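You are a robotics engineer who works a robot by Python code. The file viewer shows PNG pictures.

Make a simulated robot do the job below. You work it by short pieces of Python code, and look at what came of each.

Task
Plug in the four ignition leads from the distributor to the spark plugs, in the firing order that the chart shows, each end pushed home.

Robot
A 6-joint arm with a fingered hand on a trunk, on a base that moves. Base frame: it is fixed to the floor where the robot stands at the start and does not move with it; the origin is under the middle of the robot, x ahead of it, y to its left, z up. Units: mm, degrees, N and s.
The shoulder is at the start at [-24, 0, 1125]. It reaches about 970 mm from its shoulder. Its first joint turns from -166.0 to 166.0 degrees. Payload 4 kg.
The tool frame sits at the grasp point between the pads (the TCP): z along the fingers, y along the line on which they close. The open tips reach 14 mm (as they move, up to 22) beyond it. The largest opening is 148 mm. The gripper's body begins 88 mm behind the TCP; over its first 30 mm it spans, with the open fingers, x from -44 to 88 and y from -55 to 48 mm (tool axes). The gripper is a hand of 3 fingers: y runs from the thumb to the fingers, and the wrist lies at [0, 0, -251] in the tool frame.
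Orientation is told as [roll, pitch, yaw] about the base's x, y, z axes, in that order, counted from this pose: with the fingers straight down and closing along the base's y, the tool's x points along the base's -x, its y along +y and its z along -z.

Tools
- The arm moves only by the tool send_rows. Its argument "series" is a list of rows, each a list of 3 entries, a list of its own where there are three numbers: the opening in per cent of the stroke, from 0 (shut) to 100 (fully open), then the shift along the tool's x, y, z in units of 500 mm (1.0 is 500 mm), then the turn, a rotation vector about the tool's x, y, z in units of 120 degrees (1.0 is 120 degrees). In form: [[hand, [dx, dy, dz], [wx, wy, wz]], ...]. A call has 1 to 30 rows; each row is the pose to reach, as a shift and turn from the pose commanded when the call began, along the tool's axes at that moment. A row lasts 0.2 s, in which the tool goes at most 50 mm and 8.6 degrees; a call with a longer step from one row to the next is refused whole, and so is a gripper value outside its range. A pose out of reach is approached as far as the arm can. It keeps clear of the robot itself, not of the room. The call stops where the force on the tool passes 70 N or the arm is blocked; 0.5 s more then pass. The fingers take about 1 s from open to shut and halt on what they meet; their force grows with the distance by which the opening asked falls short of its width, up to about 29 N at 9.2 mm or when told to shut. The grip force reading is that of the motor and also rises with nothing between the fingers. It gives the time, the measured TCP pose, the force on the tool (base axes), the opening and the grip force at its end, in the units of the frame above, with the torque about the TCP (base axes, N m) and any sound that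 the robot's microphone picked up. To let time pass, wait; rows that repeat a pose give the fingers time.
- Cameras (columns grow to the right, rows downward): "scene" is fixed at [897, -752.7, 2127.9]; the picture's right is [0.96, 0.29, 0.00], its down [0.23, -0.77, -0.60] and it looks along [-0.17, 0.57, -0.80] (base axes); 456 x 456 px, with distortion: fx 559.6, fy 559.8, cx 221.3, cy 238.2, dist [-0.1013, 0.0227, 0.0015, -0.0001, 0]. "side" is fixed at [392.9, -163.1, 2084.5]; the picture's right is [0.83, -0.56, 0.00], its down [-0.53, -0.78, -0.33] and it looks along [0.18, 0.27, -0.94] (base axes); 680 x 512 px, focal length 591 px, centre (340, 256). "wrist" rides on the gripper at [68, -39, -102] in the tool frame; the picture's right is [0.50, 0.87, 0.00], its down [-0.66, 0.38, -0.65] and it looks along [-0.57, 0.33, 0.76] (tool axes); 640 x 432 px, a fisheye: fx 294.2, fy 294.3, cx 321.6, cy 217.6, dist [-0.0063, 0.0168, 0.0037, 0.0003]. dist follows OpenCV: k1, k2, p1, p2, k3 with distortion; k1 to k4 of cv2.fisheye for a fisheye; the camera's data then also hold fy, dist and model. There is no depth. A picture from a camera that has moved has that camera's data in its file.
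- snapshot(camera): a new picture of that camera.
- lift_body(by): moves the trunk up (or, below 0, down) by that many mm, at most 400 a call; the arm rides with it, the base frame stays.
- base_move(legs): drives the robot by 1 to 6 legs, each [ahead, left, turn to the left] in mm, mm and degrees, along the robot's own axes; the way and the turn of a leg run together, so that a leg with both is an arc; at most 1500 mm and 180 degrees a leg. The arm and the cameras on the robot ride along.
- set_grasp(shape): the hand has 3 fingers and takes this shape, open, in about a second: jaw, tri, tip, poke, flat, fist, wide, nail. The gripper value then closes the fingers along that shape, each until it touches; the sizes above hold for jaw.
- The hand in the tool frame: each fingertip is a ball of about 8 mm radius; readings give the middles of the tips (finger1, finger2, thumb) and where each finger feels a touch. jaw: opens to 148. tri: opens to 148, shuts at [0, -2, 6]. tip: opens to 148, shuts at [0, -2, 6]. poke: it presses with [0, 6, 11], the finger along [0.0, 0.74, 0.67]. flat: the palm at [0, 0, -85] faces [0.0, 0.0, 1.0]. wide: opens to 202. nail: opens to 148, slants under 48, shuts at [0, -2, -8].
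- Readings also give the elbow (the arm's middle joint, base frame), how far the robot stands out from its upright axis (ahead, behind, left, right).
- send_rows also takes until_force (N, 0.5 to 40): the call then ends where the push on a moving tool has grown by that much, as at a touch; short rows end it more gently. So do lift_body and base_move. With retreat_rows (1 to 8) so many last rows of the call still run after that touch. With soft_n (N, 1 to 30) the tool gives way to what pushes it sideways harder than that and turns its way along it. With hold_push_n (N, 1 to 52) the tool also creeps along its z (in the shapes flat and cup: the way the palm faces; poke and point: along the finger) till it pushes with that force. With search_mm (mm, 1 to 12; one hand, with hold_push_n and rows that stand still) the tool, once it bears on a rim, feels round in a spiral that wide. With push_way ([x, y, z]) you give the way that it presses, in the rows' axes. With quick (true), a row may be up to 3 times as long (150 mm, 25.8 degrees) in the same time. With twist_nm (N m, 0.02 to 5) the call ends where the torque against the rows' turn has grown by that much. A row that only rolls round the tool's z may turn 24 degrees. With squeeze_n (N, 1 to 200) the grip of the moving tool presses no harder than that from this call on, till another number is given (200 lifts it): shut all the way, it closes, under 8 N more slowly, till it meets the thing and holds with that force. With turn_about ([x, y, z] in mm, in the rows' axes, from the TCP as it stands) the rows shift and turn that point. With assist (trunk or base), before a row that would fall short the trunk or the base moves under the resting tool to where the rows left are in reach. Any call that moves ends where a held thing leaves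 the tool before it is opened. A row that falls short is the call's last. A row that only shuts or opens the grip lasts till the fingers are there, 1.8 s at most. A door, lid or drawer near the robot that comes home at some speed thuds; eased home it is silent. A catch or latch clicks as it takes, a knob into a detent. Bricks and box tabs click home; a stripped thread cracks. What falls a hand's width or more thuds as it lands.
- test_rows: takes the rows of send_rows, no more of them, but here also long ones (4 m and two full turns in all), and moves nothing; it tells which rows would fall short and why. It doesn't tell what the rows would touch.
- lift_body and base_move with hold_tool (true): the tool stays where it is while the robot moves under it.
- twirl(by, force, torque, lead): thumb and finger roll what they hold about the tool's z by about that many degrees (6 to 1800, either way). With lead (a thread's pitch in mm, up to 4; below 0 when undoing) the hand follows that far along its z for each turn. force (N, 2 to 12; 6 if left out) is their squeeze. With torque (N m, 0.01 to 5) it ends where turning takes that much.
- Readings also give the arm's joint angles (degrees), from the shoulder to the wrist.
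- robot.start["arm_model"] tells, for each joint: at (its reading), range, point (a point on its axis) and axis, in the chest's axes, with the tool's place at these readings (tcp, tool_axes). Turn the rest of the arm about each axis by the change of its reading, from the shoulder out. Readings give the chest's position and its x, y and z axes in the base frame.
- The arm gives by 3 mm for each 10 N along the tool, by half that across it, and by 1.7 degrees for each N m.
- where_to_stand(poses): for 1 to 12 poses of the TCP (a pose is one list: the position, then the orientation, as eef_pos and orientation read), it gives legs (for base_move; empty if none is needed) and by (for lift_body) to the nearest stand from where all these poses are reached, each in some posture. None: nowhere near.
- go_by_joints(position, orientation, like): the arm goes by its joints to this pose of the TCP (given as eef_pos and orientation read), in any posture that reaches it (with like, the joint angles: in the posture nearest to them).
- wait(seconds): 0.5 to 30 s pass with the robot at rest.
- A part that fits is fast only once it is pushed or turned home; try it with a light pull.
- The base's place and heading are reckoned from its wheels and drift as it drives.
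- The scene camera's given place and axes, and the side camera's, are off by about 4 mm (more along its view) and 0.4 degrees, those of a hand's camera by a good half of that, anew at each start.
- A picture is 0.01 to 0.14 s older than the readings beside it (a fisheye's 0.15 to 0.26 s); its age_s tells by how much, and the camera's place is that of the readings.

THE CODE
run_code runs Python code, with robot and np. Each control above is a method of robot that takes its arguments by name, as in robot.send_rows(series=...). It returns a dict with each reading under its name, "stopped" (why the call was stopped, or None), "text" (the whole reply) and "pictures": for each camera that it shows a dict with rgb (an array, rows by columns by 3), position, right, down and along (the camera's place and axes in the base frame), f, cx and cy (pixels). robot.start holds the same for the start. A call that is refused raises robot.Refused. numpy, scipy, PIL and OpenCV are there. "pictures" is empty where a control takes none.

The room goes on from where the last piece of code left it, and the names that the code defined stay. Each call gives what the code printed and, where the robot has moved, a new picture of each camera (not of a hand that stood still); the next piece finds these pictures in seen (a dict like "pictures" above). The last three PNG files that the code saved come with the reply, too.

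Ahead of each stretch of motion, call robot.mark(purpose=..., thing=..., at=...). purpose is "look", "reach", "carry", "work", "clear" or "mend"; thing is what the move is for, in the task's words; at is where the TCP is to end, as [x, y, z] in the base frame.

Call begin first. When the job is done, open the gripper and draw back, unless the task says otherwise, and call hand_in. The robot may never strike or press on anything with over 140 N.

Request:
begin()

```text
The code runs in /workdir/runs/start0.
time_s: 0.0
eef_pos: [345.3, 14.3, 1112.3]
orientation: [0.0, 0.0, 0.0]
ft_force: [-1.1, -0.4, 0.7]
wrist_torque: [0.0, 0.0, 0.02]
gripper_width: 148.0
gripper_force: 0.1
shape: jaw
fingertips: [[70.8, 40.7, 5.6], [-70.7, 40.9, 5.4], [0.7, -82.3, 5.3]]
joint angles: [-2.6, -5.7, 0.0, 117.5, -0.4, 60.6, -87.3]
elbow: [25.0, -0.2, 1498.3]
trunk travel left (down, up): [-275.0, 42.0]
robot x, y, heading: [0.7, 0.6, 0.0]
stands out: [428.0, 278.0, 368.0, 260.0]
chest position: [-53.8, -0.7, 1130.1]
chest axes: [[0.9912, 0.0, -0.1322], [0.0, 1.0, 0.0], [0.1322, 0.0, 0.9912]]
at 0 s; pictures: scene, wrist, side
```

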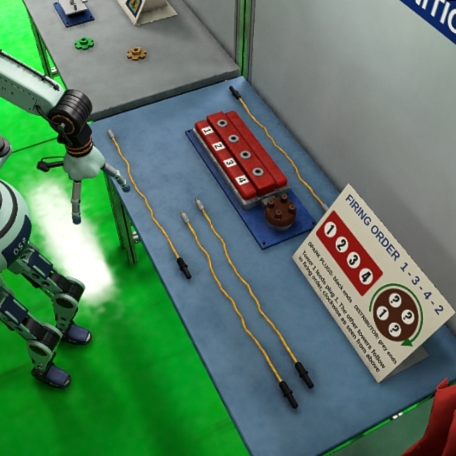

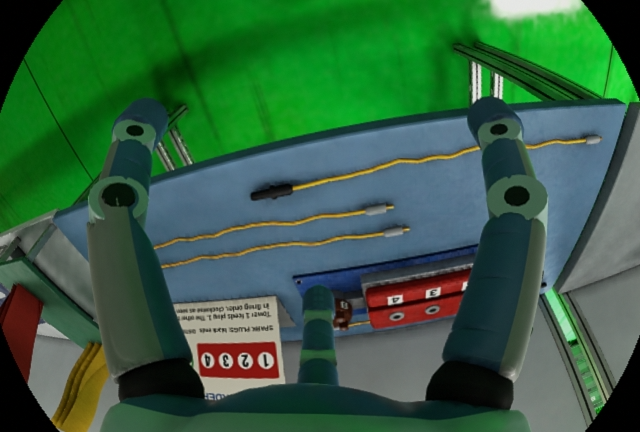

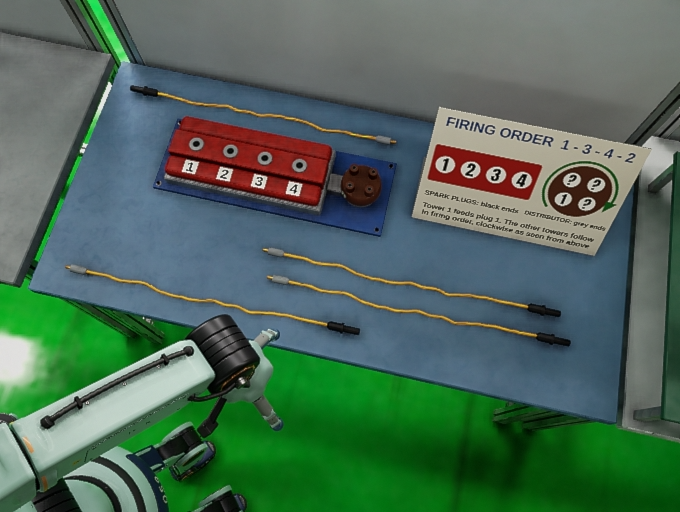

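```python
import cv2, json
from PIL import Image
print({k:v for k,v in robot.start.items() if k not in ('pictures','text')})
for k,p in robot.start['pictures'].items():
    print(k,{a:b for a,b in p.items() if a!='rgb'})
    Image.fromarray(p['rgb']).save(f'{k}0.png')
def crop(p,x0,y0,x1,y1,s,name):
    im=p['rgb'][y0:y1,x0:x1]
    im=cv2.resize(im,None,fx=s,fy=s,interpolation=cv2.INTER_CUBIC)
    Image.fromarray(im).save(name)
P=robot.start['pictures']
crop(P['side'],140,70,420,250,4,'a.png')
crop(P['side'],400,90,660,270,4,'b.png')
crop(P['scene'],170,70,350,260,5,'c.png')
```

```text
{'stopped': None, 'time_s': 0.0, 'eef_pos': [345.3, 14.3, 1112.3], 'orientation': [0.0, 0.0, 0.0], 'ft_force': [-1.1, -0.4, 0.7], 'wrist_torque': [0.0, 0.0, 0.02], 'gripper_width': 148.0, 'gripper_force': 0.1, 'shape': 'jaw', 'fingertips': [[70.8, 40.7, 5.6], [-70.7, 40.9, 5.4], [0.7, -82.3, 5.3]], 'joint angles': [-2.6, -5.7, 0.0, 117.5, -0.4, 60.6, -87.3], 'elbow': [25.0, -0.2, 1498.3], 'trunk travel left (down, up)': [-275.0, 42.0], 'robot x, y, heading': [0.7, 0.6, 0.0], 'stands out': [428.0, 278.0, 368.0, 260.0], 'chest position': [-53.8, -0.7, 1130.1], 'chest axes': [[0.9912, 0.0, -0.1322], [0.0, 1.0, 0.0], [0.1322, 0.0, 0.9912]], 'arm_model': {'at': [-2.57, -5.73, 0.0, 117.51, -0.39, 60.62, -87.26], 'range': [[-164.0, 164.0], [-84.0, 118.0], [0.0, 0.0], [2.0, 147.0], [-164.0, 164.0], [-115.0, 115.0], [-172.0, 172.0]], 'point': [[30.0, 0.0, -167.5], [30.0, 0.0, 0.0], [18.8, -0.5, 111.8], [30.4, 0.0, 376.3], [147.1, 5.3, 370.6], [365.1, 15.0, 283.4], [374.4, 15.0, 214.0]], 'axis': [[0.0, 0.0, -1.0], [-0.0448, 0.999, 0.0], [0.0, 0.0, 0.0], [-0.0448, 0.999, 0.0], [0.9277, 0.0416, -0.3711], [-0.0474, 0.9989, -0.0063], [0.1324, 0.0, -0.9912]], 'slides': [False, False, False, False, False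, False, False], 'tcp': [398.3, 15.0, 34.9], 'tool_axes': [[-0.9912, -0.0001, -0.1324], [-0.0001, 1.0, 0.0], [0.1324, 0.0, -0.9912]]}}
scene {'position': array([ 897. , -752.7, 2127.9]), 'right': array([0.957 , 0.2902, 0.    ]), 'down': array([ 0.2328, -0.7677, -0.597 ]), 'along': array([-0.1733,  0.5713, -0.8022]), 'f': 559.6, 'cx': 221.3, 'cy': 238.2, 'fy': 559.8, 'dist': array([-1.013e-01,  2.270e-02,  1.500e-03, -1.000e-04,  0.000e+00]), 'model': 'radial', 'age_s': 0.094}
wrist {'position': array([ 277. ,  -22.9, 1213.2]), 'right': array([-0.4989,  0.8667, -0.    ]), 'down': array([0.6552, 0.3771, 0.6547]), 'along': array([ 0.5674,  0.3265, -0.7559]), 'f': 294.2, 'cx': 321.6, 'cy': 217.6, 'fy': 294.3, 'dist': array([-0.0063,  0.0168,  0.0037,  0.0003]), 'model': 'fisheye', 'age_s': 0.232}
side {'position': array([ 392.9, -163.1, 2084.5]), 'right': array([ 0.8293, -0.5588,  0.    ]), 'down': array([-0.528 , -0.7836, -0.3275]), 'along': array([ 0.183 ,  0.2716, -0.9449]), 'f': 591.2, 'cx': 340.0, 'cy': 256.0, 'age_s': 0.099}
at 0 s; pictures: a.png, b.png, c.png
```

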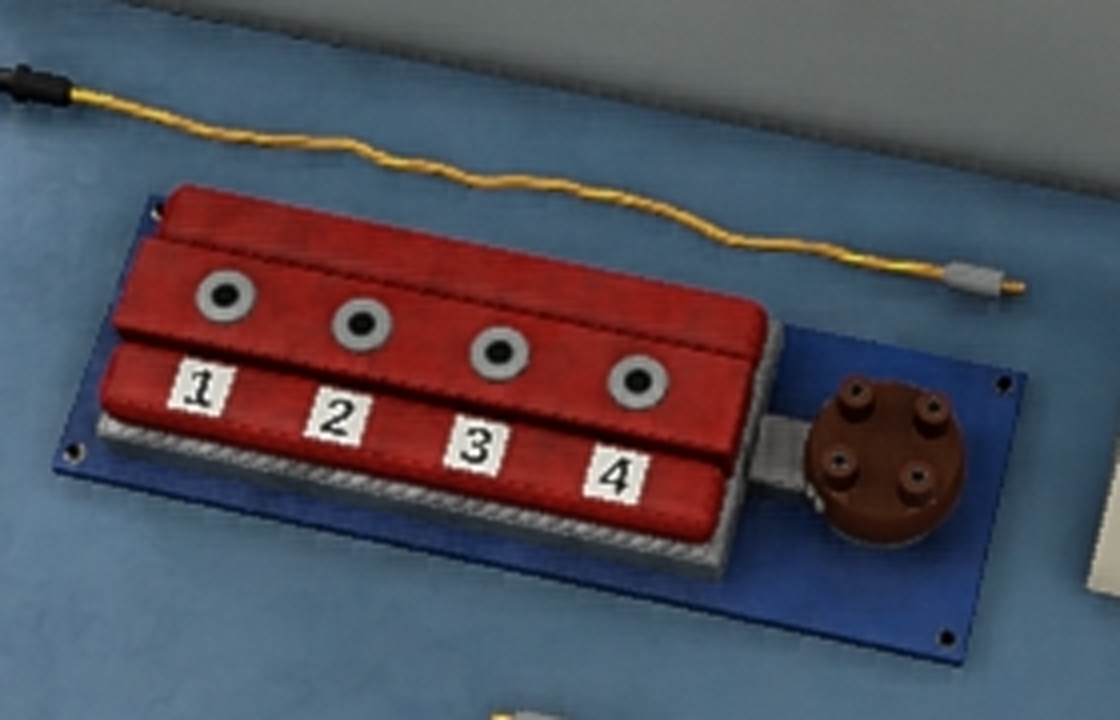

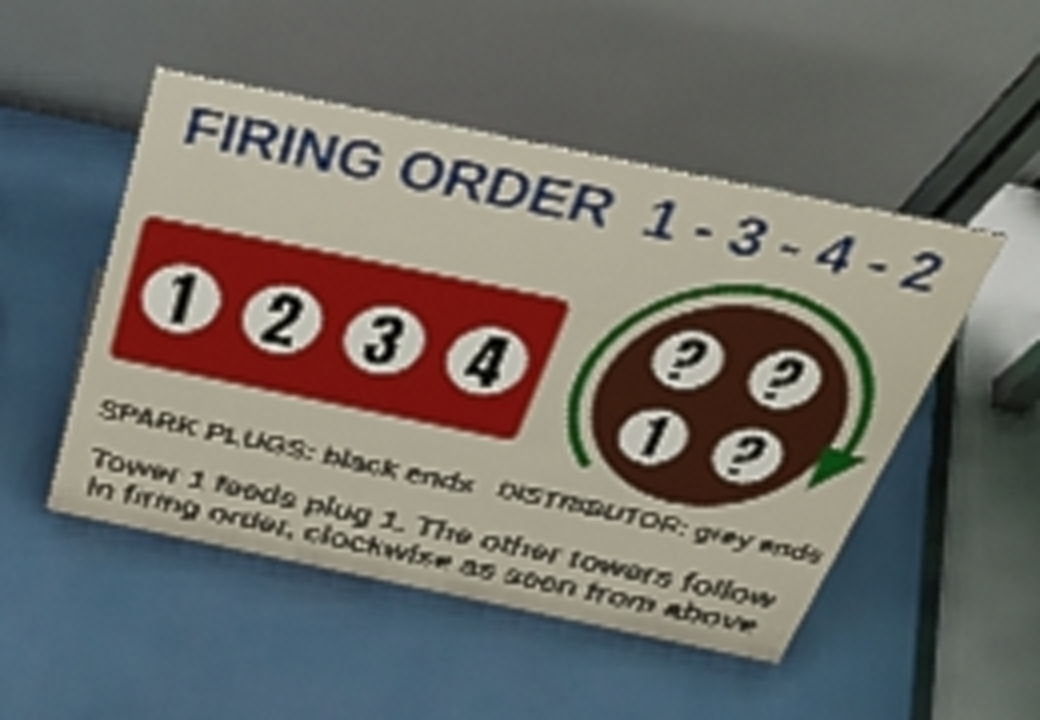

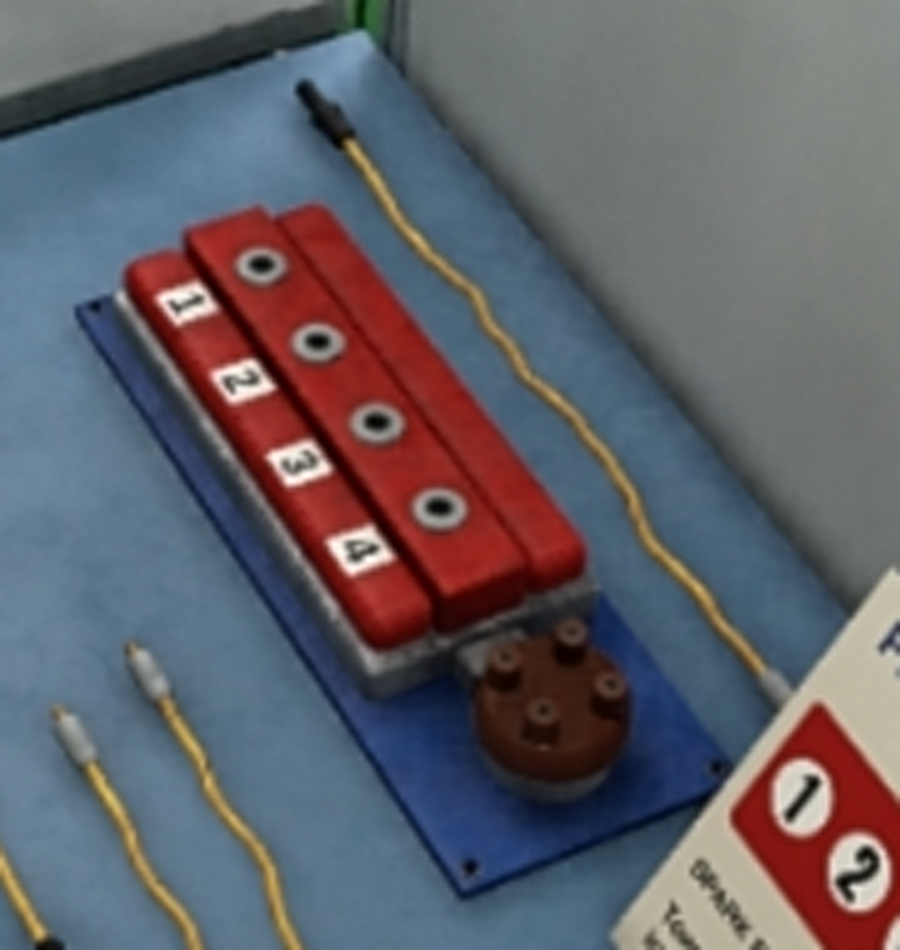

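```python
def snap(cam,n=1):
    ims=[]
    for i in range(n):
        r=robot.snapshot(camera=cam)
        p=r['pictures'][cam]; ims.append(p['rgb'].astype(float))
    p=dict(p); p['rgb']=np.clip(np.mean(ims,0)+.5,0,255).astype(np.uint8)
    return p
S0={c:snap(c,4) for c in ('scene','side','wrist')}
def ray(p,u,v):
    x=(u-p['cx'])/p['f']; y=(v-p['cy'])/p.get('fy',p['f'])
    m=p.get('model')
    if m=='fisheye':
        k=p['dist']; rd=np.hypot(x,y); th=rd
        for i in range(20):
            g=th*(1+k[0]*th**2+k[1]*th**4+k[2]*th**6+k[3]*th**8)-rd
            dg=1+3*k[0]*th**2+5*k[1]*th**4+7*k[2]*th**6+9*k[3]*th**8
            th-=g/dg
        d=np.array([x/rd*np.sin(th),y/rd*np.sin(th),np.cos(th)]) if rd>1e-9 else np.array([0,0,1.])
    elif m=='radial':
        K=np.array([[p['f'],0,p['cx']],[0,p['fy'],p['cy']],[0,0,1]])
        q=cv2.undistortPoints(np.array([[[u,v]]],float),K,np.array(p['dist'],float))[0,0]
        d=np.array([q[0],q[1],1])
    else: d=np.array([x,y,1.])
    w=d[0]*np.array(p['right'])+d[1]*np.array(p['down'])+d[2]*np.array(p['along'])
    return np.array(p['position'],float),w/np.linalg.norm(w)
def proj(p,X):
    X=np.atleast_2d(np.array(X,float))-np.array(p['position'])
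    c=np.stack([X@p['right'],X@p['down'],X@p['along']],1)
    m=p.get('model')
    if m=='fisheye':
        k=p['dist']; r=np.hypot(c[:,0],c[:,1]); th=np.arctan2(r,c[:,2])
        rd=th*(1+k[0]*th**2+k[1]*th**4+k[2]*th**6+k[3]*th**8)
        x=c[:,0]/r*rd; y=c[:,1]/r*rd
    else:
        x=c[:,0]/c[:,2]; y=c[:,1]/c[:,2]
        if m=='radial':
            k1,k2,p1,p2,k3=p['dist']; r2=x*x+y*y; f=1+k1*r2+k2*r2**2+k3*r2**3
            x,y=x*f+2*p1*x*y+p2*(r2+2*x*x), y*f+p1*(r2+2*y*y)+2*p2*x*y
    return np.stack([x*p['f']+p['cx'],y*p.get('fy',p['f'])+p['cy']],1).squeeze()
def tri(obs):
    A=np.zeros((3,3));b=np.zeros(3);R=[]
    for p,u,v in obs:
        o,d=ray(p,u,v);M=np.eye(3)-np.outer(d,d);A+=M;b+=M@o;R.append((o,M))
    X=np.linalg.solve(A,b)
    return X,[round(float(np.linalg.norm(M@(X-o))),1) for o,M in R]
def onz(p,u,v,z):
    o,d=ray(p,u,v);return o+d*(z-o[2])/d[2]
def tile(items,name,cols=4,half=24,s=8,gam=1.0):
    # items: (pic,u,v)
    ts=[]
    for p,u,v in items:
        u=int(round(u));v=int(round(v))
        im=cv2.copyMakeBorder(p['rgb'],half,half,half,half,cv2.BORDER_CONSTANT)[v:v+2*half,u:u+2*half]
        im=(255*(im/255.)**gam).astype(np.uint8)
        im=cv2.resize(im,None,fx=s,fy=s,interpolation=cv2.INTER_CUBIC).copy()
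        for a in range(u-half,u+half):
            if a%10==0:
                x=int((a-(u-half)+.5)*s);cv2.line(im,(x,0),(x,8),(255,255,0),1);cv2.putText(im,str(a),(x-12,20),0,.4,(255,255,0),1)
        for a in range(v-half,v+half):
            if a%10==0:
                y=int((a-(v-half)+.5)*s);cv2.line(im,(0,y),(8,y),(255,255,0),1);cv2.putText(im,str(a),(10,y+4),0,.4,(255,255,0),1)
        ts.append(im)
    while len(ts)%cols: ts.append(np.zeros_like(ts[0]))
    Image.fromarray(np.vstack([np.hstack(ts[i:i+cols]) for i in range(0,len(ts),cols)])).save(name)
np.set_printoptions(precision=1,suppress=True)
sd,sc,wr=S0['side'],S0['scene'],S0['wrist']
tile([(sd,76,269),(sd,344,328),(sd,273,252),(sd,545,310),(sd,278,279),(sd,553,340),(sd,386,140),(sd,144,91),(sd,361,184)],'a.png',cols=3,gam=.7)
tile([(sc,112,134),(sc,184,268),(sc,200,205),(sc,304,375),(sc,185,216),(sc,289,394),(sc,325,208),(sc,235,93),(sc,280,211)],'b.png',cols=3,gam=.7)
tile([(wr,272,192),(wr,378,209),(wr,396,232),(wr,594,140),(wr,342,313),(wr,414,312)],'c.png',cols=3,half=32,s=6,gam=.7)
```

```text
at 0 s; pictures: a.png, b.png, c.png
```

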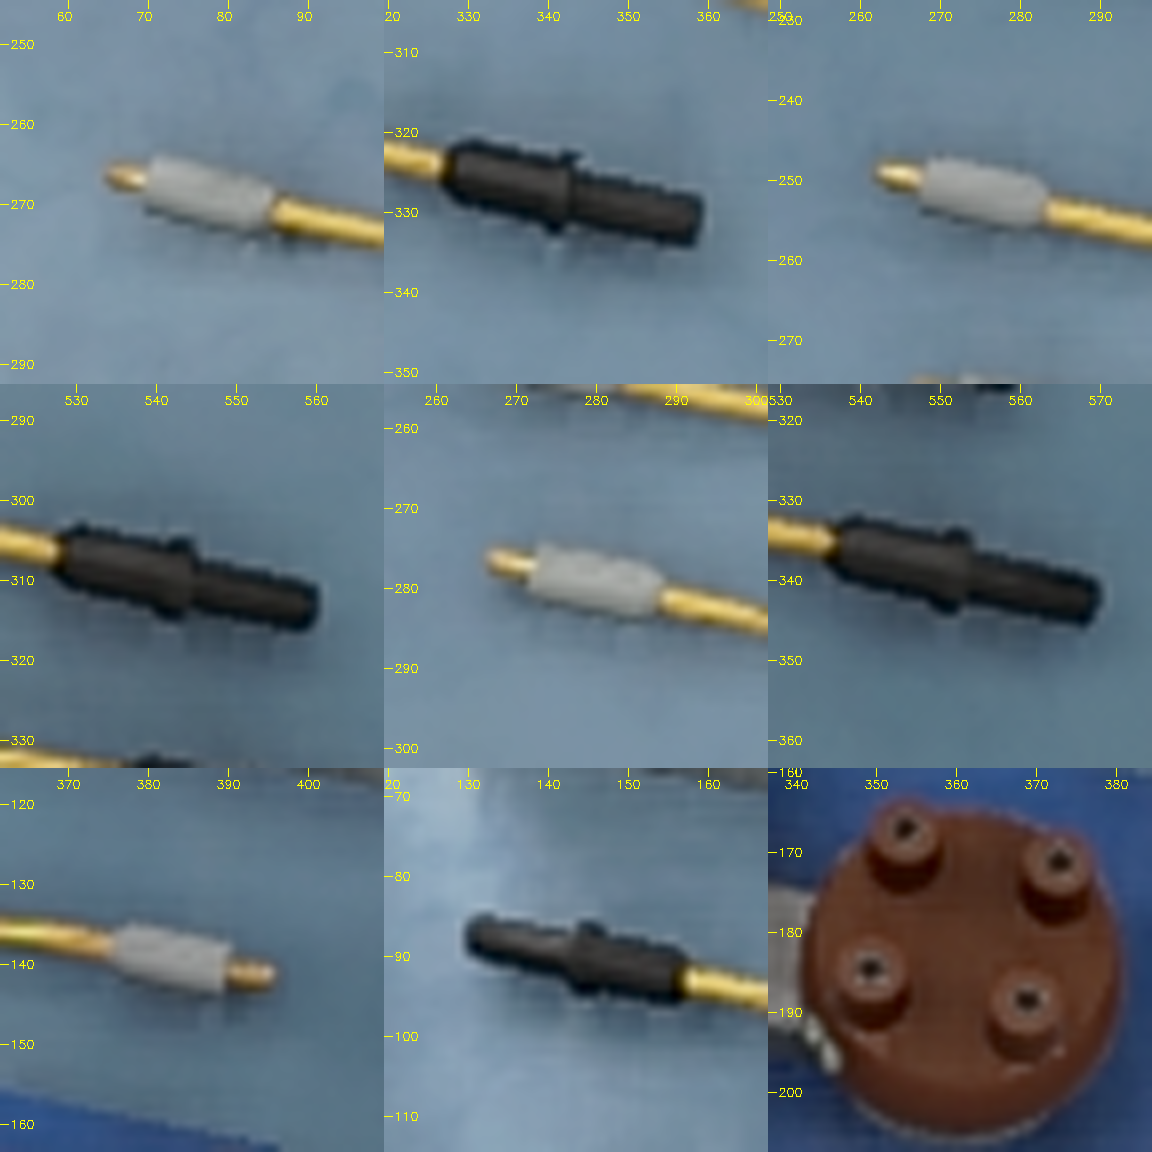

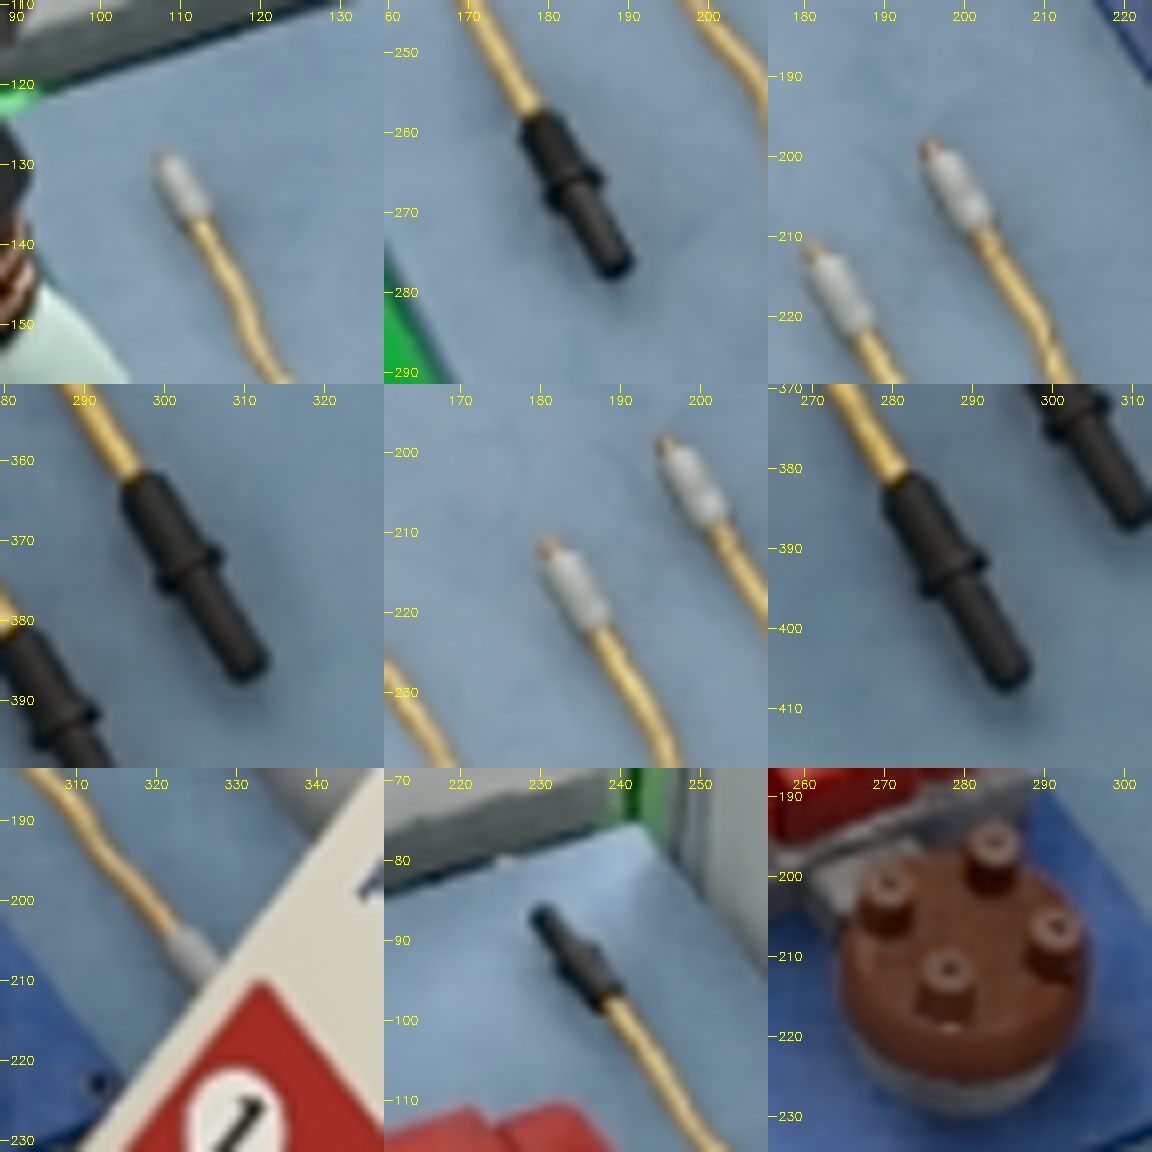

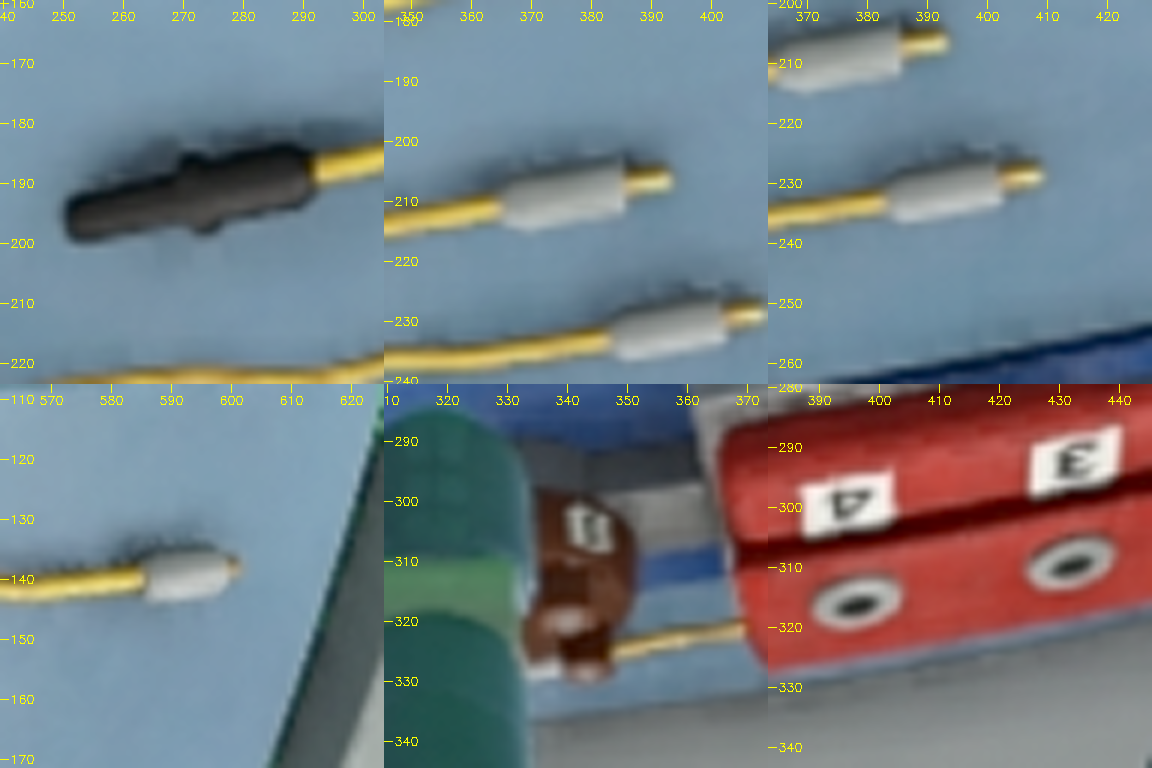

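```python
def darkc(p,u,v,r=3):
    g=p['rgb'].astype(float).mean(2)
    for it in range(3):
        u0,v0=int(round(u)),int(round(v))
        yy,xx=np.mgrid[v0-r-1:v0+r+2,u0-r-1:u0+r+2]
        w=g[yy,xx]; m=np.hypot(xx-u,yy-v)<=r
        w=np.clip((w[m].max()+w[m].min())/2+5-w,0,None)*m
        u,v=(w*xx).sum()/w.sum(),(w*yy).sum()/w.sum()
    return (round(u,2),round(v,2))
F={}
F['Agj']=dict(side=(85.6,270.9),scene=(112.6,137.1),wrist=(585.5,140.0))
F['Agt']=dict(side=(65,266.2),wrist=(601.5,138))
F['Abj']=dict(side=(327,323.9),scene=(178.2,257.7),wrist=(291.8,188))
F['Abt']=dict(side=(359,331.2),scene=(189.5,277),wrist=(250.5,196.4))
F['Bgj']=dict(side=(283.2,253.7),scene=(202.4,208.9),wrist=(383.5,233.2))
F['Bgt']=dict(side=(262,249),scene=(195.3,198.5),wrist=(409.3,228.8))
F['Bbj']=dict(side=(528,306.2),scene=(296.6,362.3))
F['Bbt']=dict(side=(560,313.6),scene=(311,386))
F['Cgj']=dict(side=(288.2,281.2),scene=(187.2,222),wrist=(365,211.2))
F['Cgt']=dict(side=(266.5,276.3),scene=(180.5,211.2),wrist=(393.5,206.3))
F['Cbj']=dict(side=(536.7,335.2),scene=(280.7,381.5))
F['Cbt']=dict(side=(569.5,342.6),scene=(295,406.5))
F['Dgj']=dict(side=(375.7,137.4),scene=(322.2,204.2))
F['Dbj']=dict(side=(157,93.1),scene=(238.9,97.6))
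F['Dbt']=dict(side=(130,87.3),scene=(230,86.6))
F['T1']=dict(side=darkc(sd,349.3,184.6,2),scene=(270.7,201.6),wrist=(340,319.8))
F['T3']=dict(side=darkc(sd,353.7,167,2),scene=(283.7,196),wrist=(343.5,328.4))
F['T4']=dict(side=darkc(sd,373,171.2,2),scene=(291.6,206.5))
F['T2']=dict(side=darkc(sd,368.8,188.5,2),scene=(278.1,211.7))
F['P1']=dict(side=darkc(sd,196,143.6,5),scene=darkc(sc,221.8,122.5,3))
F['P2']=dict(side=darkc(sd,230,150.6,5),scene=darkc(sc,233.2,138,3))
F['P3']=dict(side=darkc(sd,264.4,157.7,5),scene=darkc(sc,245.2,154,3),wrist=darkc(wr,432,309.5,4))
F['P4']=dict(side=darkc(sd,299,165,5),scene=darkc(sc,257.4,171.2,3),wrist=darkc(wr,396.3,316,4))
F['h1']=dict(side=darkc(sd,158,182.5,2),scene=darkc(sc,188.8,131,2))
F['h2']=dict(side=darkc(sd,376.4,229,2),scene=darkc(sc,263.6,243,2),wrist=darkc(wr,299,281.5,2))
F['h3']=dict(side=darkc(sd,390.5,165.5,2),scene=darkc(sc,312.8,223,2))
for k,o in F.items():
    print(k,o,*tri([(S0[c],*uv) for c,uv in o.items()]))
from scipy.optimize import least_squares
from scipy.spatial.transform import Rotation as Rot
def adj(p,x):
    q=dict(p);R=Rot.from_rotvec(np.radians(x[3:6])).as_matrix()
    q['position']=np.array(p['position'])+x[:3]
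    for a in('right','down','along'):q[a]=R@np.array(p[a])
    return q
keys=list(F);cams=['scene','side','wrist']
X0=np.array([tri([(S0[c],*uv) for c,uv in F[k].items()])[0] for k in keys])
def res(x):
    C={c:adj(S0[c],x[6*i:6*i+6]) for i,c in enumerate(cams)}
    X=x[18:].reshape(-1,3);r=[]
    for k,Xk in zip(keys,X):
        for c,uv in F[k].items(): r+=list((proj(C[c],Xk)-uv)/.4)
    r+=list(x[:18]/np.array([3,3,4,.3,.3,.3]*2+[1.7,1.7,2,.17,.17,.17]))
    return np.array(r)
sol=least_squares(res,np.r_[np.zeros(18),X0.ravel()],loss='soft_l1')
print(sol.x[:18].reshape(3,6).round(2).tolist(),sol.cost)
W={k:x for k,x in zip(keys,sol.x[18:].reshape(-1,3))}
for k in W:print(k,W[k])
```

```text
Agj {'side': (85.6, 270.9), 'scene': (112.6, 137.1), 'wrist': (585.5, 140.0)} [146.1 482.6 823.4] [5.0, 8.5, 7.9]
Agt {'side': (65, 266.2), 'wrist': (601.5, 138)} [112.6 531.4 811.1] [3.6, 3.6]
Abj {'side': (327, 323.9), 'scene': (178.2, 257.7), 'wrist': (291.8, 188)} [524.7  72.3 839.2] [10.2, 6.8, 5.3]
Abt {'side': (359, 331.2), 'scene': (189.5, 277), 'wrist': (250.5, 196.4)} [573.9  21.4 837.4] [10.1, 5.9, 5.5]
Bgj {'side': (283.2, 253.7), 'scene': (202.4, 208.9), 'wrist': (383.5, 233.2)} [533.7 262.1 834.7] [9.3, 5.1, 6.6]
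Bgt {'side': (262, 249), 'scene': (195.3, 198.5), 'wrist': (409.3, 228.8)} [500.5 297.6 833.7] [10.1, 6.8, 6.8]
Bbj {'side': (528, 306.2), 'scene': (296.6, 362.3)} [ 912.6 -131.2  814.9] [5.9, 5.9]
Bbt {'side': (560, 313.6), 'scene': (311, 386)} [ 960.3 -183.1  815. ] [5.5, 5.5]
Cgj {'side': (288.2, 281.2), 'scene': (187.2, 222), 'wrist': (365, 211.2)} [507.5 200.5 836.9] [9.6, 5.9, 6.1]
Cgt {'side': (266.5, 276.3), 'scene': (180.5, 211.2), 'wrist': (393.5, 206.3)} [474.4 237.1 834.5] [10.1, 7.3, 6.3]
Cbj {'side': (536.7, 335.2), 'scene': (280.7, 381.5)} [ 886.4 -192.   814.2] [6.4, 6.4]
Cbt {'side': (569.5, 342.6), 'scene': (295, 406.5)} [ 934.7 -244.2  813.9] [6.5, 6.5]
Dgj {'side': (375.7, 137.4), 'scene': (322.2, 204.2)} [876.3 401.1 817.7] [6.1, 6.1]
Dbj {'side': (157, 93.1), 'scene': (238.9, 97.6)} [495.1 805.9 823.6] [5.5, 5.5]
Dbt {'side': (130, 87.3), 'scene': (230, 86.6)} [446.8 858.2 823.4] [6.1, 6.1]
T1 {'side': (np.float64(349.32), np.float64(184.59)), 'scene': (270.7, 201.6), 'wrist': (340, 319.8)} [732.  291.3 905.3] [10.5, 5.8, 6.6]
T3 {'side': (np.float64(353.65), np.float64(167.14)), 'scene': (283.7, 196), 'wrist': (343.5, 328.4)} [763.6 321.6 905.4] [10.2, 4.9, 7.2]
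T4 {'side': (np.float64(372.99), np.float64(171.34)), 'scene': (291.6, 206.5)} [793.9 301.5 890.8] [5.3, 5.3]
T2 {'side': (np.float64(368.93), np.float64(188.54)), 'scene': (278.1, 211.7)} [761.4 271.1 891.4] [5.8, 5.8]
P1 {'side': (np.float64(195.83), np.float64(143.39)), 'scene': (np.float64(221.85), np.float64(122.38))} [498.6 582.5 895.6] [5.6, 5.6]
P2 {'side': (np.float64(229.94), np.float64(150.51)), 'scene': (np.float64(233.13), np.float64(137.84))} [553.8 524.2 894.2] [5.6, 5.6]
P3 {'side': (np.float64(264.33), np.float64(157.62)), 'scene': (np.float64(244.84), np.float64(153.93)), 'wrist': (np.float64(432.31), np.float64(309.95))} [611.9 452.7 906.4] [9.7, 5.4, 7.9]
P4 {'side': (np.float64(299.03), np.float64(164.81)), 'scene': (np.float64(257.35), np.float64(170.98)), 'wrist': (np.float64(396.37), np.float64(316.66))} [666.3 393.9 906.7] [9.9, 5.1, 7.6]
h1 {'side': (np.float64(157.75), np.float64(182.14)), 'scene': (np.float64(188.73), np.float64(130.85))} [379.4 588.2 822. ] [6.2, 6.2]
h2 {'side': (np.float64(376.36), np.float64(229.11)), 'scene': (np.float64(263.58), np.float64(242.94)), 'wrist': (np.float64(298.34), np.float64(281.98))} [739.8 192.9 835.9] [10.0, 5.5, 6.0]
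h3 {'side': (np.float64(390.61), np.float64(165.36)), 'scene': (np.float64(312.98), np.float64(222.96))} [863.  319.8 817.3] [5.3, 5.3]
[[0.55, 1.66, -0.71, -0.0, -0.2, -0.21], [0.4, -2.67, 1.65, -0.44, -0.16, -0.33], [-0.31, 0.17, -0.21, 0.05, 0.05, 0.07]] 9.181335191800402
Agj [155.1 472.  830.1]
Agt [121.8 508.3 828.6]
Abj [530.6  70.2 834.1]
Abt [579.7  18.4 832.9]
Bgj [539.5 260.4 830.5]
Bgt [506.1 295.9 830.6]
Bbj [ 915.6 -143.   832.5]
Bbt [ 962.3 -194.6  833.6]
Cgj [513.2 199.1 832. ]
Cgt [479.9 235.6 831. ]
Cbj [ 889.5 -202.9  832.1]
Cbt [ 936.8 -254.7  832.8]
Dgj [882.5 384.1 831.4]
Dbj [507.1 786.5 834.1]
Dbt [459.7 838.5 833.7]
T1 [738.7 289.5 901.9]
T3 [770.6 319.7 901.6]
T4 [800.4 286.8 902.8]
T2 [768.2 257.  903.3]
P1 [509.3 567.1 904.8]
P2 [563.8 509.1 903.7]
P3 [618.2 451.  902.9]
P4 [672.8 392.3 903.1]
h1 [391.7 572.4 832.6]
h2 [746.7 190.6 831.8]
h3 [868.8 303.7 831.3]
at 0 s; pictures: none, as the robot has not moved
```

```python
e=W['P4']-W['P1'];ang=np.arctan2(e[1],e[0]);print(np.degrees(ang))
for a_,b_ in(('Agj','Abj'),('Bgj','Bbj'),('Cgj','Cbj'),('Dbj','Dgj')):
    e=W[b_]-W[a_];print(np.degrees(np.arctan2(e[1],e[0])),np.linalg.norm(e))
ANG=np.radians(-46.9)
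ea=np.array([np.cos(ANG),np.sin(ANG),0]);eb=np.array([-np.sin(ANG),np.cos(ANG),0]);ez=np.array([0,0,1.])
TB=np.stack([ea,eb,ez],1)
def ab(X):return np.array(X)@TB
def xyz(a,b,z):return a*ea+b*eb+z*ez
CAL={c:sol.x[6*i:6*i+6].copy() for i,c in enumerate(cams)}
sdc,scc=adj(sd,CAL['side']),adj(sc,CAL['scene'])
for k in W:print(k,ab(W[k]))
for n,uv in dict(fl=(29,288),fr=(617,421),bl=(122,62),br=(640,160),back=(420,108)).items():print(n,ab(onz(sdc,*uv,824)))
for n,(u1,u2) in dict(tl=((439,107),(348,183)),tr=((651,148),(459,282)),bl=((412,217),(292,257)),br=((595,255),(378,382))).items():
    X,r=tri([(sdc,*u1),(scc,*u2)]);print('sign',n,ab(X),r)
crop(wr,0,0,640,432,2,'a.png')
crop(sd,0,280,340,512,3.5,'b.png')
crop(sc,0,40,200,400,3,'c.png')
```

```text
-46.91317587404029
-46.93589705103943 549.9530190669174
-46.99362249066485 551.5468615474297
-46.88353441518746 550.6245752801555
-46.98575444048591 550.3317138926697
Agj [-238.7  435.7  830.1]
Agt [-287.9  436.3  828.6]
Abj [311.3 435.4 834.1]
Abt [382.6 435.9 832.9]
Bgj [178.5 571.8 830.5]
Bgt [129.7 571.7 830.6]
Bbj [730.  570.9 832.5]
Bbt [799.7 569.7 833.6]
Cgj [205.3 510.7 832. ]
Cgt [155.9 511.4 831. ]
Cbj [755.9 510.9 832.1]
Cbt [826.1 510.  832.8]
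Dgj [322.5 906.9 831.4]
Dbj [-227.8  907.7  834.1]
Dbt [-298.2  908.6  833.7]
T1 [293.3 737.2 901.9]
T3 [293.1 781.1 901.6]
T4 [337.5 780.4 902.8]
T2 [337.3 736.6 903.3]
P1 [-66.1 759.3 904.8]
P2 [ 13.5 759.5 903.7]
P3 [ 93.1 759.5 902.9]
P4 [173.3 759.3 903.1]
h1 [-150.3  677.1  832.6]
h2 [371.  675.4 831.8]
h3 [371.9 841.9 831.3]
fl [-349.2  372.1  824. ]
fr [940.7 370.8 824. ]
bl [-347.9  981.2  824. ]
br [952.4 992.  824. ]
back [ 412.4 1016.5  824. ]
sign tl [ 444.7  865.4 1067.2] [0.5, 0.5]
sign tr [ 836.4  842.4 1141.6] [22.6, 22.6]
sign bl [445.5 726.5 823.9] [0.7, 0.7]
sign br [864.8 724.2 828.9] [0.6, 0.6]
at 0 s; pictures: a.png, b.png, c.png
```

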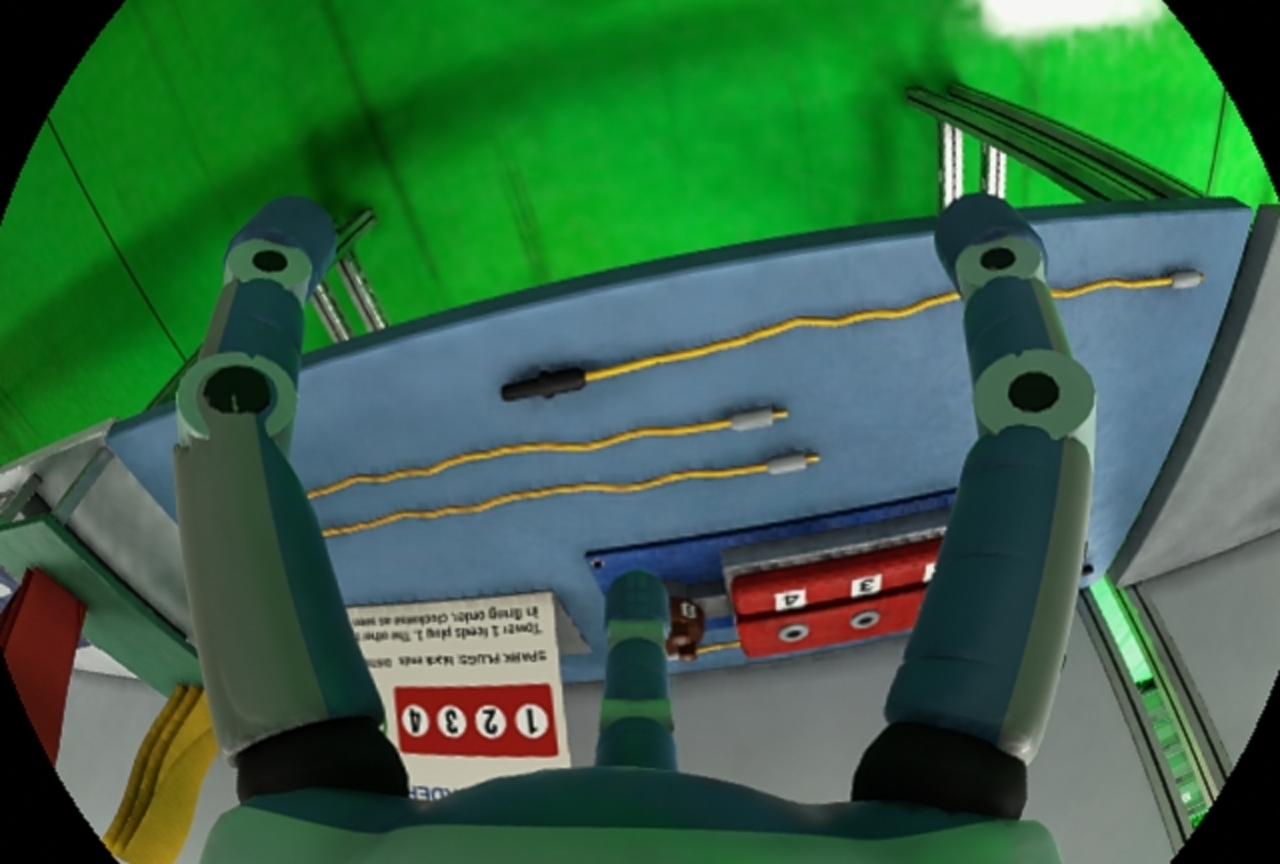

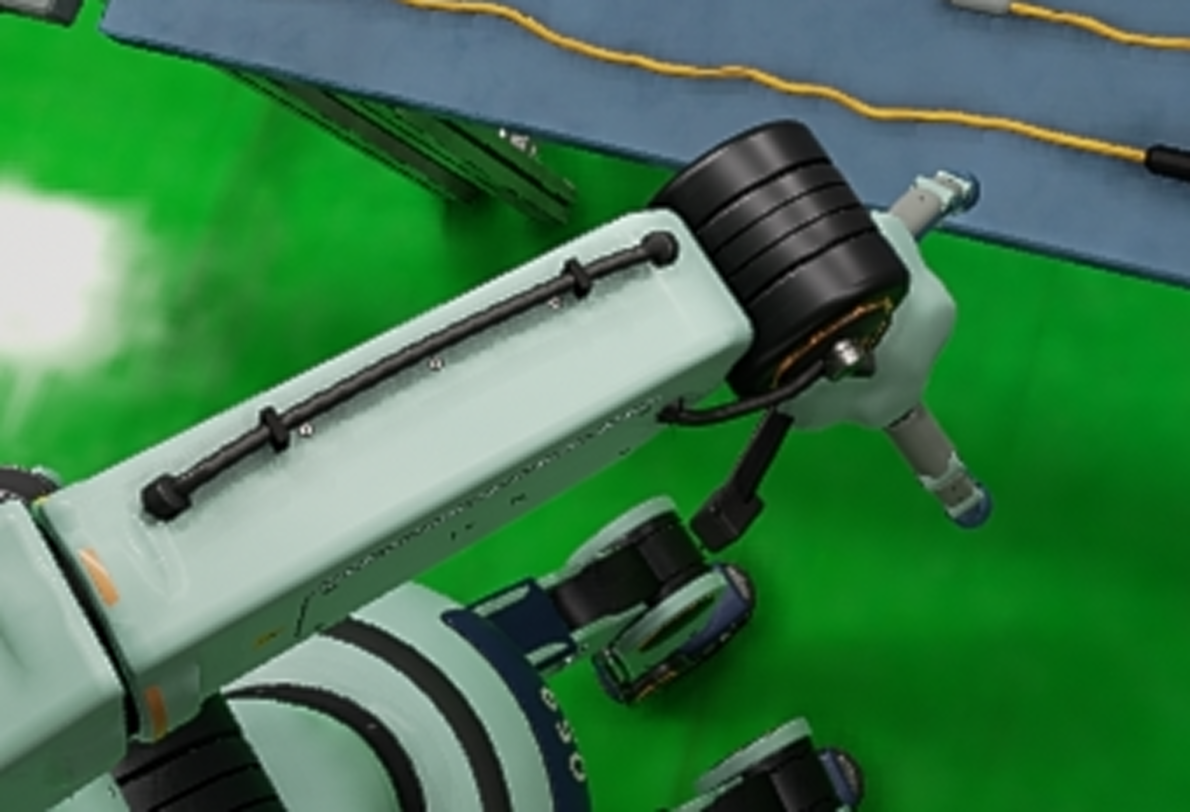

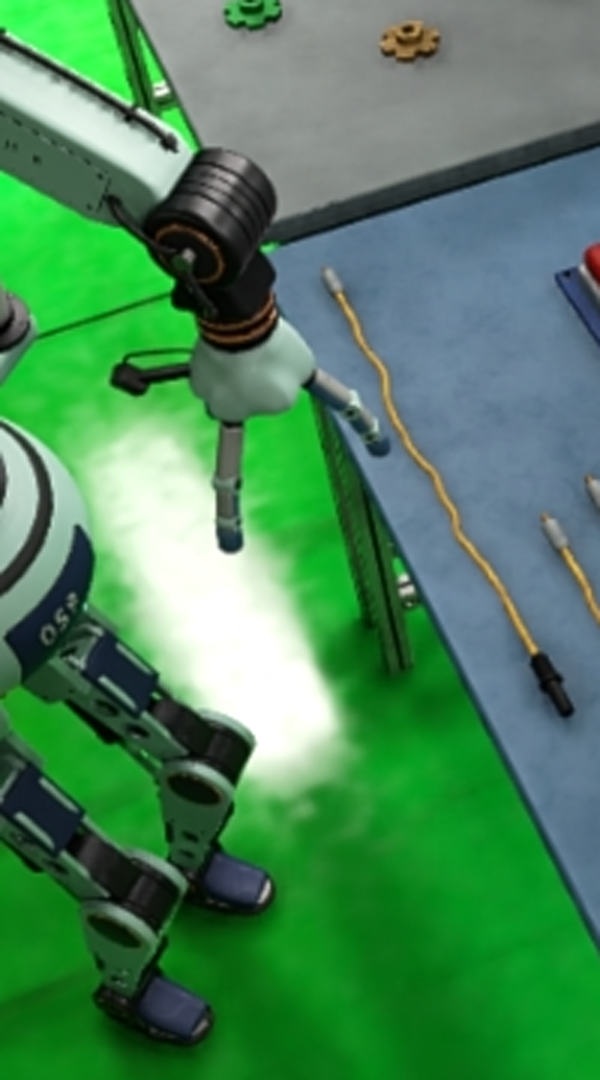

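```python
R0=np.diag([-1.,1,-1])
def R_of(o):return Rot.from_euler('xyz',o,degrees=True).as_matrix()@R0
def o_of(R):return Rot.from_matrix(R@R0.T).as_euler('xyz',degrees=True)
def hd(deg):return np.cos(np.radians(deg))*ea+np.sin(np.radians(deg))*eb
def Rplug(u,k,th):
    th=np.radians(th);z=np.cos(th)*u-np.sin(th)*k;y=-(np.sin(th)*u+np.cos(th)*k)
    return np.stack([np.cross(y,z),y,z],1)
def RG(udeg,th=35):return Rplug(hd(udeg),ez,th)
def RI(hdeg,th=28):return Rplug(-ez,hd(hdeg),th)
PIN=np.array([0,9.25,6])
def pose(Xab,R):return list(map(float,xyz(*Xab)-R@PIN))+list(map(float,o_of(R)))
tests={'Dg':pose((332,907,832),RG(0)),'Db':pose((-237,907,832),RG(180)),'Bg':pose((168,571,832),RG(180)),'Bb':pose((740,571,832),RG(0)),'Ag':pose((-248,436,832),RG(180)),'Ab':pose((321,436,832),RG(0)),'T4':pose((337,781,930),RI(-45)),'P1':pose((-66,759,930),RI(-90))}
for k,p in tests.items():
    try:
        r=robot.where_to_stand(poses=[p]);print(k,np.round(p),r['text'])
    except Exception as e:print(k,e)
r=robot.where_to_stand(poses=list(tests.values()));print(r)
for uv in [(168,470),(160,462),(150,455),(171,490),(120,447)]:
    print(uv,[onz(sdc,*uv,z)[:2].round() for z in (700,800,900,1000)])
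print(tri([(sdc,158,478),(scc,20,212)]))
print('knee',tri([(sdc,183,444),(scc,69,290)]),tri([(sdc,218,505),(scc,42,338)]))
print('toe',tri([(sdc,213,452),(scc,89,337)]))
```

```text
Dg [889. 377. 843. -55.  -0.  43.] legs: [[300.0, 225.0, 0.0], [0.0, 0.0, 30.0]]
by: -200.0
Db [ 500.  793.  843.  -55.   -0. -137.] legs: [[300.0, 225.0, 0.0], [0.0, 0.0, 30.0]]
by: -200.0
Bg [ 531.  268.  843.  -55.   -0. -137.] legs: [[150.0, 0.0, 0.0]]
by: 0.0
Bb [ 923. -150.  843.  -55.   -0.   43.] legs: [[300.0, 0.0, 0.0]]
by: 0.0
Ag [ 149.  479.  843.  -55.   -0. -137.] legs: []
by: 0.0
Ab [538.  63. 843. -55.  -0.  43.] legs: []
by: 0.0
T4 [800. 277. 931.  28.  -0.  -2.] legs: [[300.0, 0.0, 0.0]]
by: 0.0
P1 [501. 559. 931.  28.   0. -47.] legs: [[75.0, 75.0, 0.0]]
by: 0.0
{'stopped': None, 'text': 'legs: None\nby: None', 'legs': None, 'by': None, 'pictures': {}}
(168, 470) [array([74., 21.]), array([97.,  8.]), array([120.,  -6.]), array([143., -19.])]
(160, 462) [array([67., 46.]), array([91., 31.]), array([114.,  15.]), array([138.,   0.])]
(150, 455) [array([56., 71.]), array([80., 54.]), array([105.,  37.]), array([129.,  20.])]
(171, 490) [array([ 59., -18.]), array([ 83., -29.]), array([107., -40.]), array([132., -50.])]
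(120, 447) [array([  9., 124.]), array([ 37., 103.]), array([65., 82.]), array([92., 61.])]
(array([124.3, -18.4, 996.8]), [3.3, 3.3])
knee (array([ 70.1,  99.1, 393.3]), [1.2, 1.2]) (array([ 60.4, -91.5, 371.5]), [6.9, 6.9])
toe (array([79.4, 80.5, 52. ]), [9.1, 9.1])
at 0 s; pictures: scene, wrist, side
```

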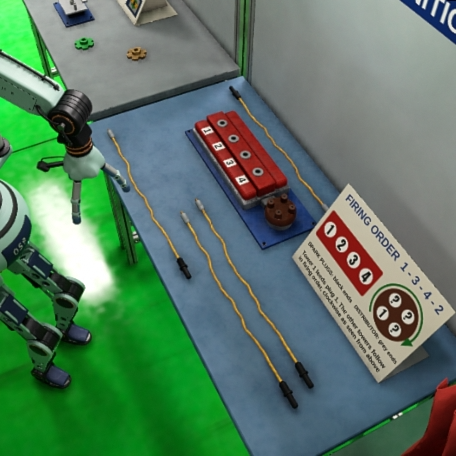

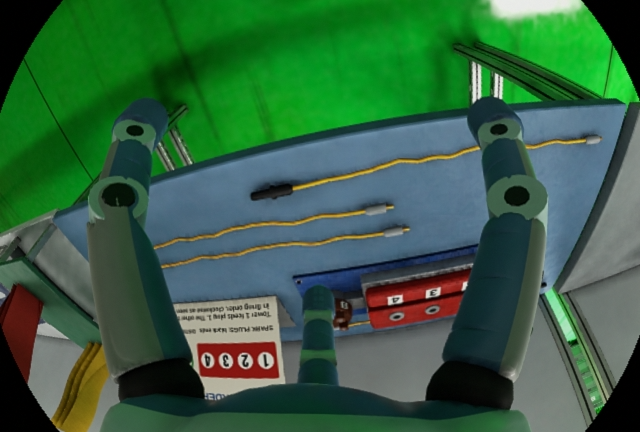

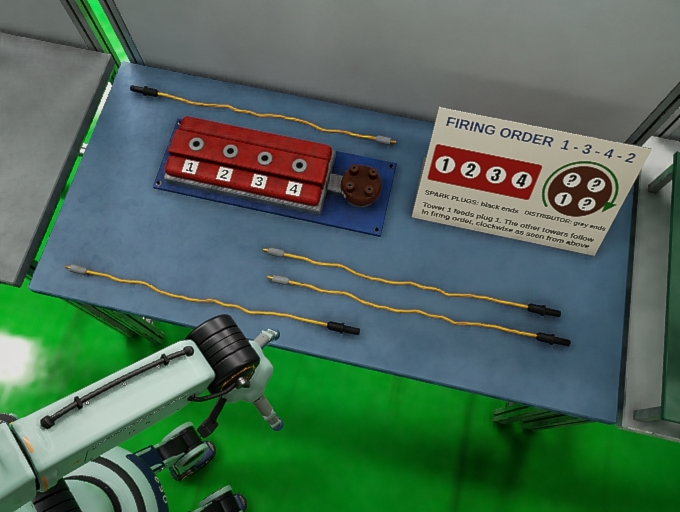

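```python
AM=robot.start['arm_model']
JP=np.array(AM['point']);JA=np.array(AM['axis']);J0=np.array(AM['at']);JR=np.array(AM['range'])
TA=np.array(AM['tool_axes']).T;TP=np.array(AM['tcp'])
def fk(q,cp,cR,pts=False):
    R=np.eye(3);t=np.zeros(3);out=[]
    for i in range(7):
        out.append(cp+cR@(R@JP[i]+t))
        if i==2:continue
        Ri=Rot.from_rotvec(JA[i]/np.linalg.norm(JA[i])*np.radians(q[i]-J0[i])).as_matrix()
        t=R@(JP[i]-Ri@JP[i])+t;R=R@Ri
    return (cp+cR@(R@TP+t),cR@R@TA,out) if pts else (cp+cR@(R@TP+t),cR@R@TA)
CP0=np.array(robot.start['chest position']);CR0=np.array(robot.start['chest axes']).T
print(fk(J0,CP0,CR0))
IDX=[0,1,3,4,5,6]
def ik(p,R,q0,cp,cR):
    def f(x):
        q=np.zeros(7);q[IDX]=x;pp,RR=fk(q,cp,cR)
        return np.r_[pp-p,200*Rot.from_matrix(RR@R.T).as_rotvec()]
    x0=np.clip(np.array(q0,float)[IDX],JR[IDX,0]+.1,JR[IDX,1]-.1)
    s=least_squares(f,x0,bounds=(JR[IDX,0],JR[IDX,1]),max_nfev=60)
    q=np.zeros(7);q[IDX]=s.x;return q,np.linalg.norm(s.fun)
def chest_at(a,b):
    Rz=Rot.from_euler('z',43.1,degrees=True).as_matrix()
    return xyz(a,b,0)+Rz@CP0,Rz@CR0
def chk(a,b,L):
    cp,cR=chest_at(a,b)
    for k,(X,R,j7) in L.items():
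        q,e=ik(xyz(*X)-R@PIN,R,[0,30,0,80,0,60,j7],cp,cR)
        pts=fk(q,cp,cR,True)[2]
        print(k,q.round(),round(e,1),'elbow',ab(pts[3]).round(),'wrist',ab(pts[5]).round())
L={'Dg':((332,907,832),RG(0),-87),'Dg10':((332,907,832),RG(10),-87),'Db':((-200,900,832),RG(180),90),'Db10':((-200,900,832),RG(168),90),'Bg':((168,571,832),RG(180),90),'Cg':((195,511,832),RG(180),90),'Bb':((740,571,832),RG(0),-87),'Ag':((-248,436,832),RG(180),90),'Ab':((321,436,832),RG(0),-87),
'T4':((337,781,930),RI(180),90),'T3':((293,781,930),RI(-90),0),'T3n':((293,781,930),RI(0),-87),'T2':((337,737,930),RI(180),90),'P1':((-66,759,930),RI(-90),0),'P1n':((-66,759,930),RI(180),90),'P4':((173,759,930),RI(-90),0)}
chk(130,215,L)
im=sd['rgb'].copy()
for z in(400,800,1000,1200,1400):
    print(z,proj(sdc,[-50,368,z]),proj(scc,[-50,368,z]),proj(scc,[-50,-260,z]))
```

```text
(array([ 345.6,   14.3, 1112. ]), array([[-1., -0.,  0.],
       [-0.,  1.,  0.],
       [-0.,  0., -1.]]))
Dg [ -0.  88.   0.  12. -56.  80. -75.] 3.5 elbow [ 129.  560. 1054.] wrist [127. 902. 988.]
Dg10 [ -0.  72.   0.  45. -64.  64. -64.] 0.0 elbow [ 130.  566. 1153.] wrist [130. 871. 987.]
Db [-10.  88.   0.  12.  57.  71.  81.] 6.0 elbow [  66.  555. 1054.] wrist [  5. 890. 988.]
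Db10 [-11.  72.   0.  46.  68.  53.  69.] 0.0 elbow [  61.  560. 1156.] wrist [  0. 857. 987.]
Bg [ 32.  48.   0. 111.  54.  66.  11.] 0.0 elbow [ 290.  477. 1311.] wrist [373. 571. 987.]
Cg [ 39.  47.   0. 117.  49.  65.   5.] 0.0 elbow [ 319.  453. 1320.] wrist [400. 511. 987.]
Bb [  46.   57.    0.   88. -110.   34.  -32.] 0.0 elbow [ 370.  445. 1266.] wrist [535. 571. 987.]
Ag [-34.  44.   0. 138. 130.  57. -11.] 0.0 elbow [ -29.  461. 1333.] wrist [-43. 436. 987.]
Ab [ -3.  44.   0. 146. -99.  56.  22.] 0.0 elbow [ 115.  509. 1327.] wrist [116. 436. 987.]
T4 [  8.  41.   0.  81. -35.  52. 105.] 0.0 elbow [ 167.  495. 1345.] wrist [ 208.  781. 1152.]
T3 [ 20.  29.   0. 107.  49.  15. -64.] 0.0 elbow [ 203.  432. 1406.] wrist [ 293.  652. 1152.]
T3n [  27.   52.    0.   61.   29.   76. -128.] 0.0 elbow [ 273.  499. 1290.] wrist [ 422.  781. 1152.]
T2 [  8.  36.   0.  93. -38.  47. 109.] 0.0 elbow [ 166.  472. 1374.] wrist [ 208.  737. 1152.]
P1 [-24.  28.   0. 109. -56.  17.  75.] 0.0 elbow [  43.  423. 1409.] wrist [ -66.  630. 1152.]
P1n [-30.  51.   0.  62. -28.  77. 131.] 0.0 elbow [ -28.  488. 1293.] wrist [-195.  759. 1152.]
P4 [  6.  24.   0. 117.  40.   5. -45.] 0.0 elbow [ 149.  417. 1426.] wrist [ 173.  630. 1152.]
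400 [ 97.5 385.6] [ 70.7 225.5] [-10.3 368. ]
800 [ 26.7 364.1] [ 46.1 152.7] [-58.  308.7]
1000 [-27.2 347.8] [ 30.8 106.8] [-89.5 268.6]
1200 [-103.9  324.5] [12.9 52.2] [-128.4  218.3]
1400 [-221.6  288.9] [ -8.1 -13.1] [-177.3  153.9]
at 0 s; pictures: none, as the robot has not moved
```

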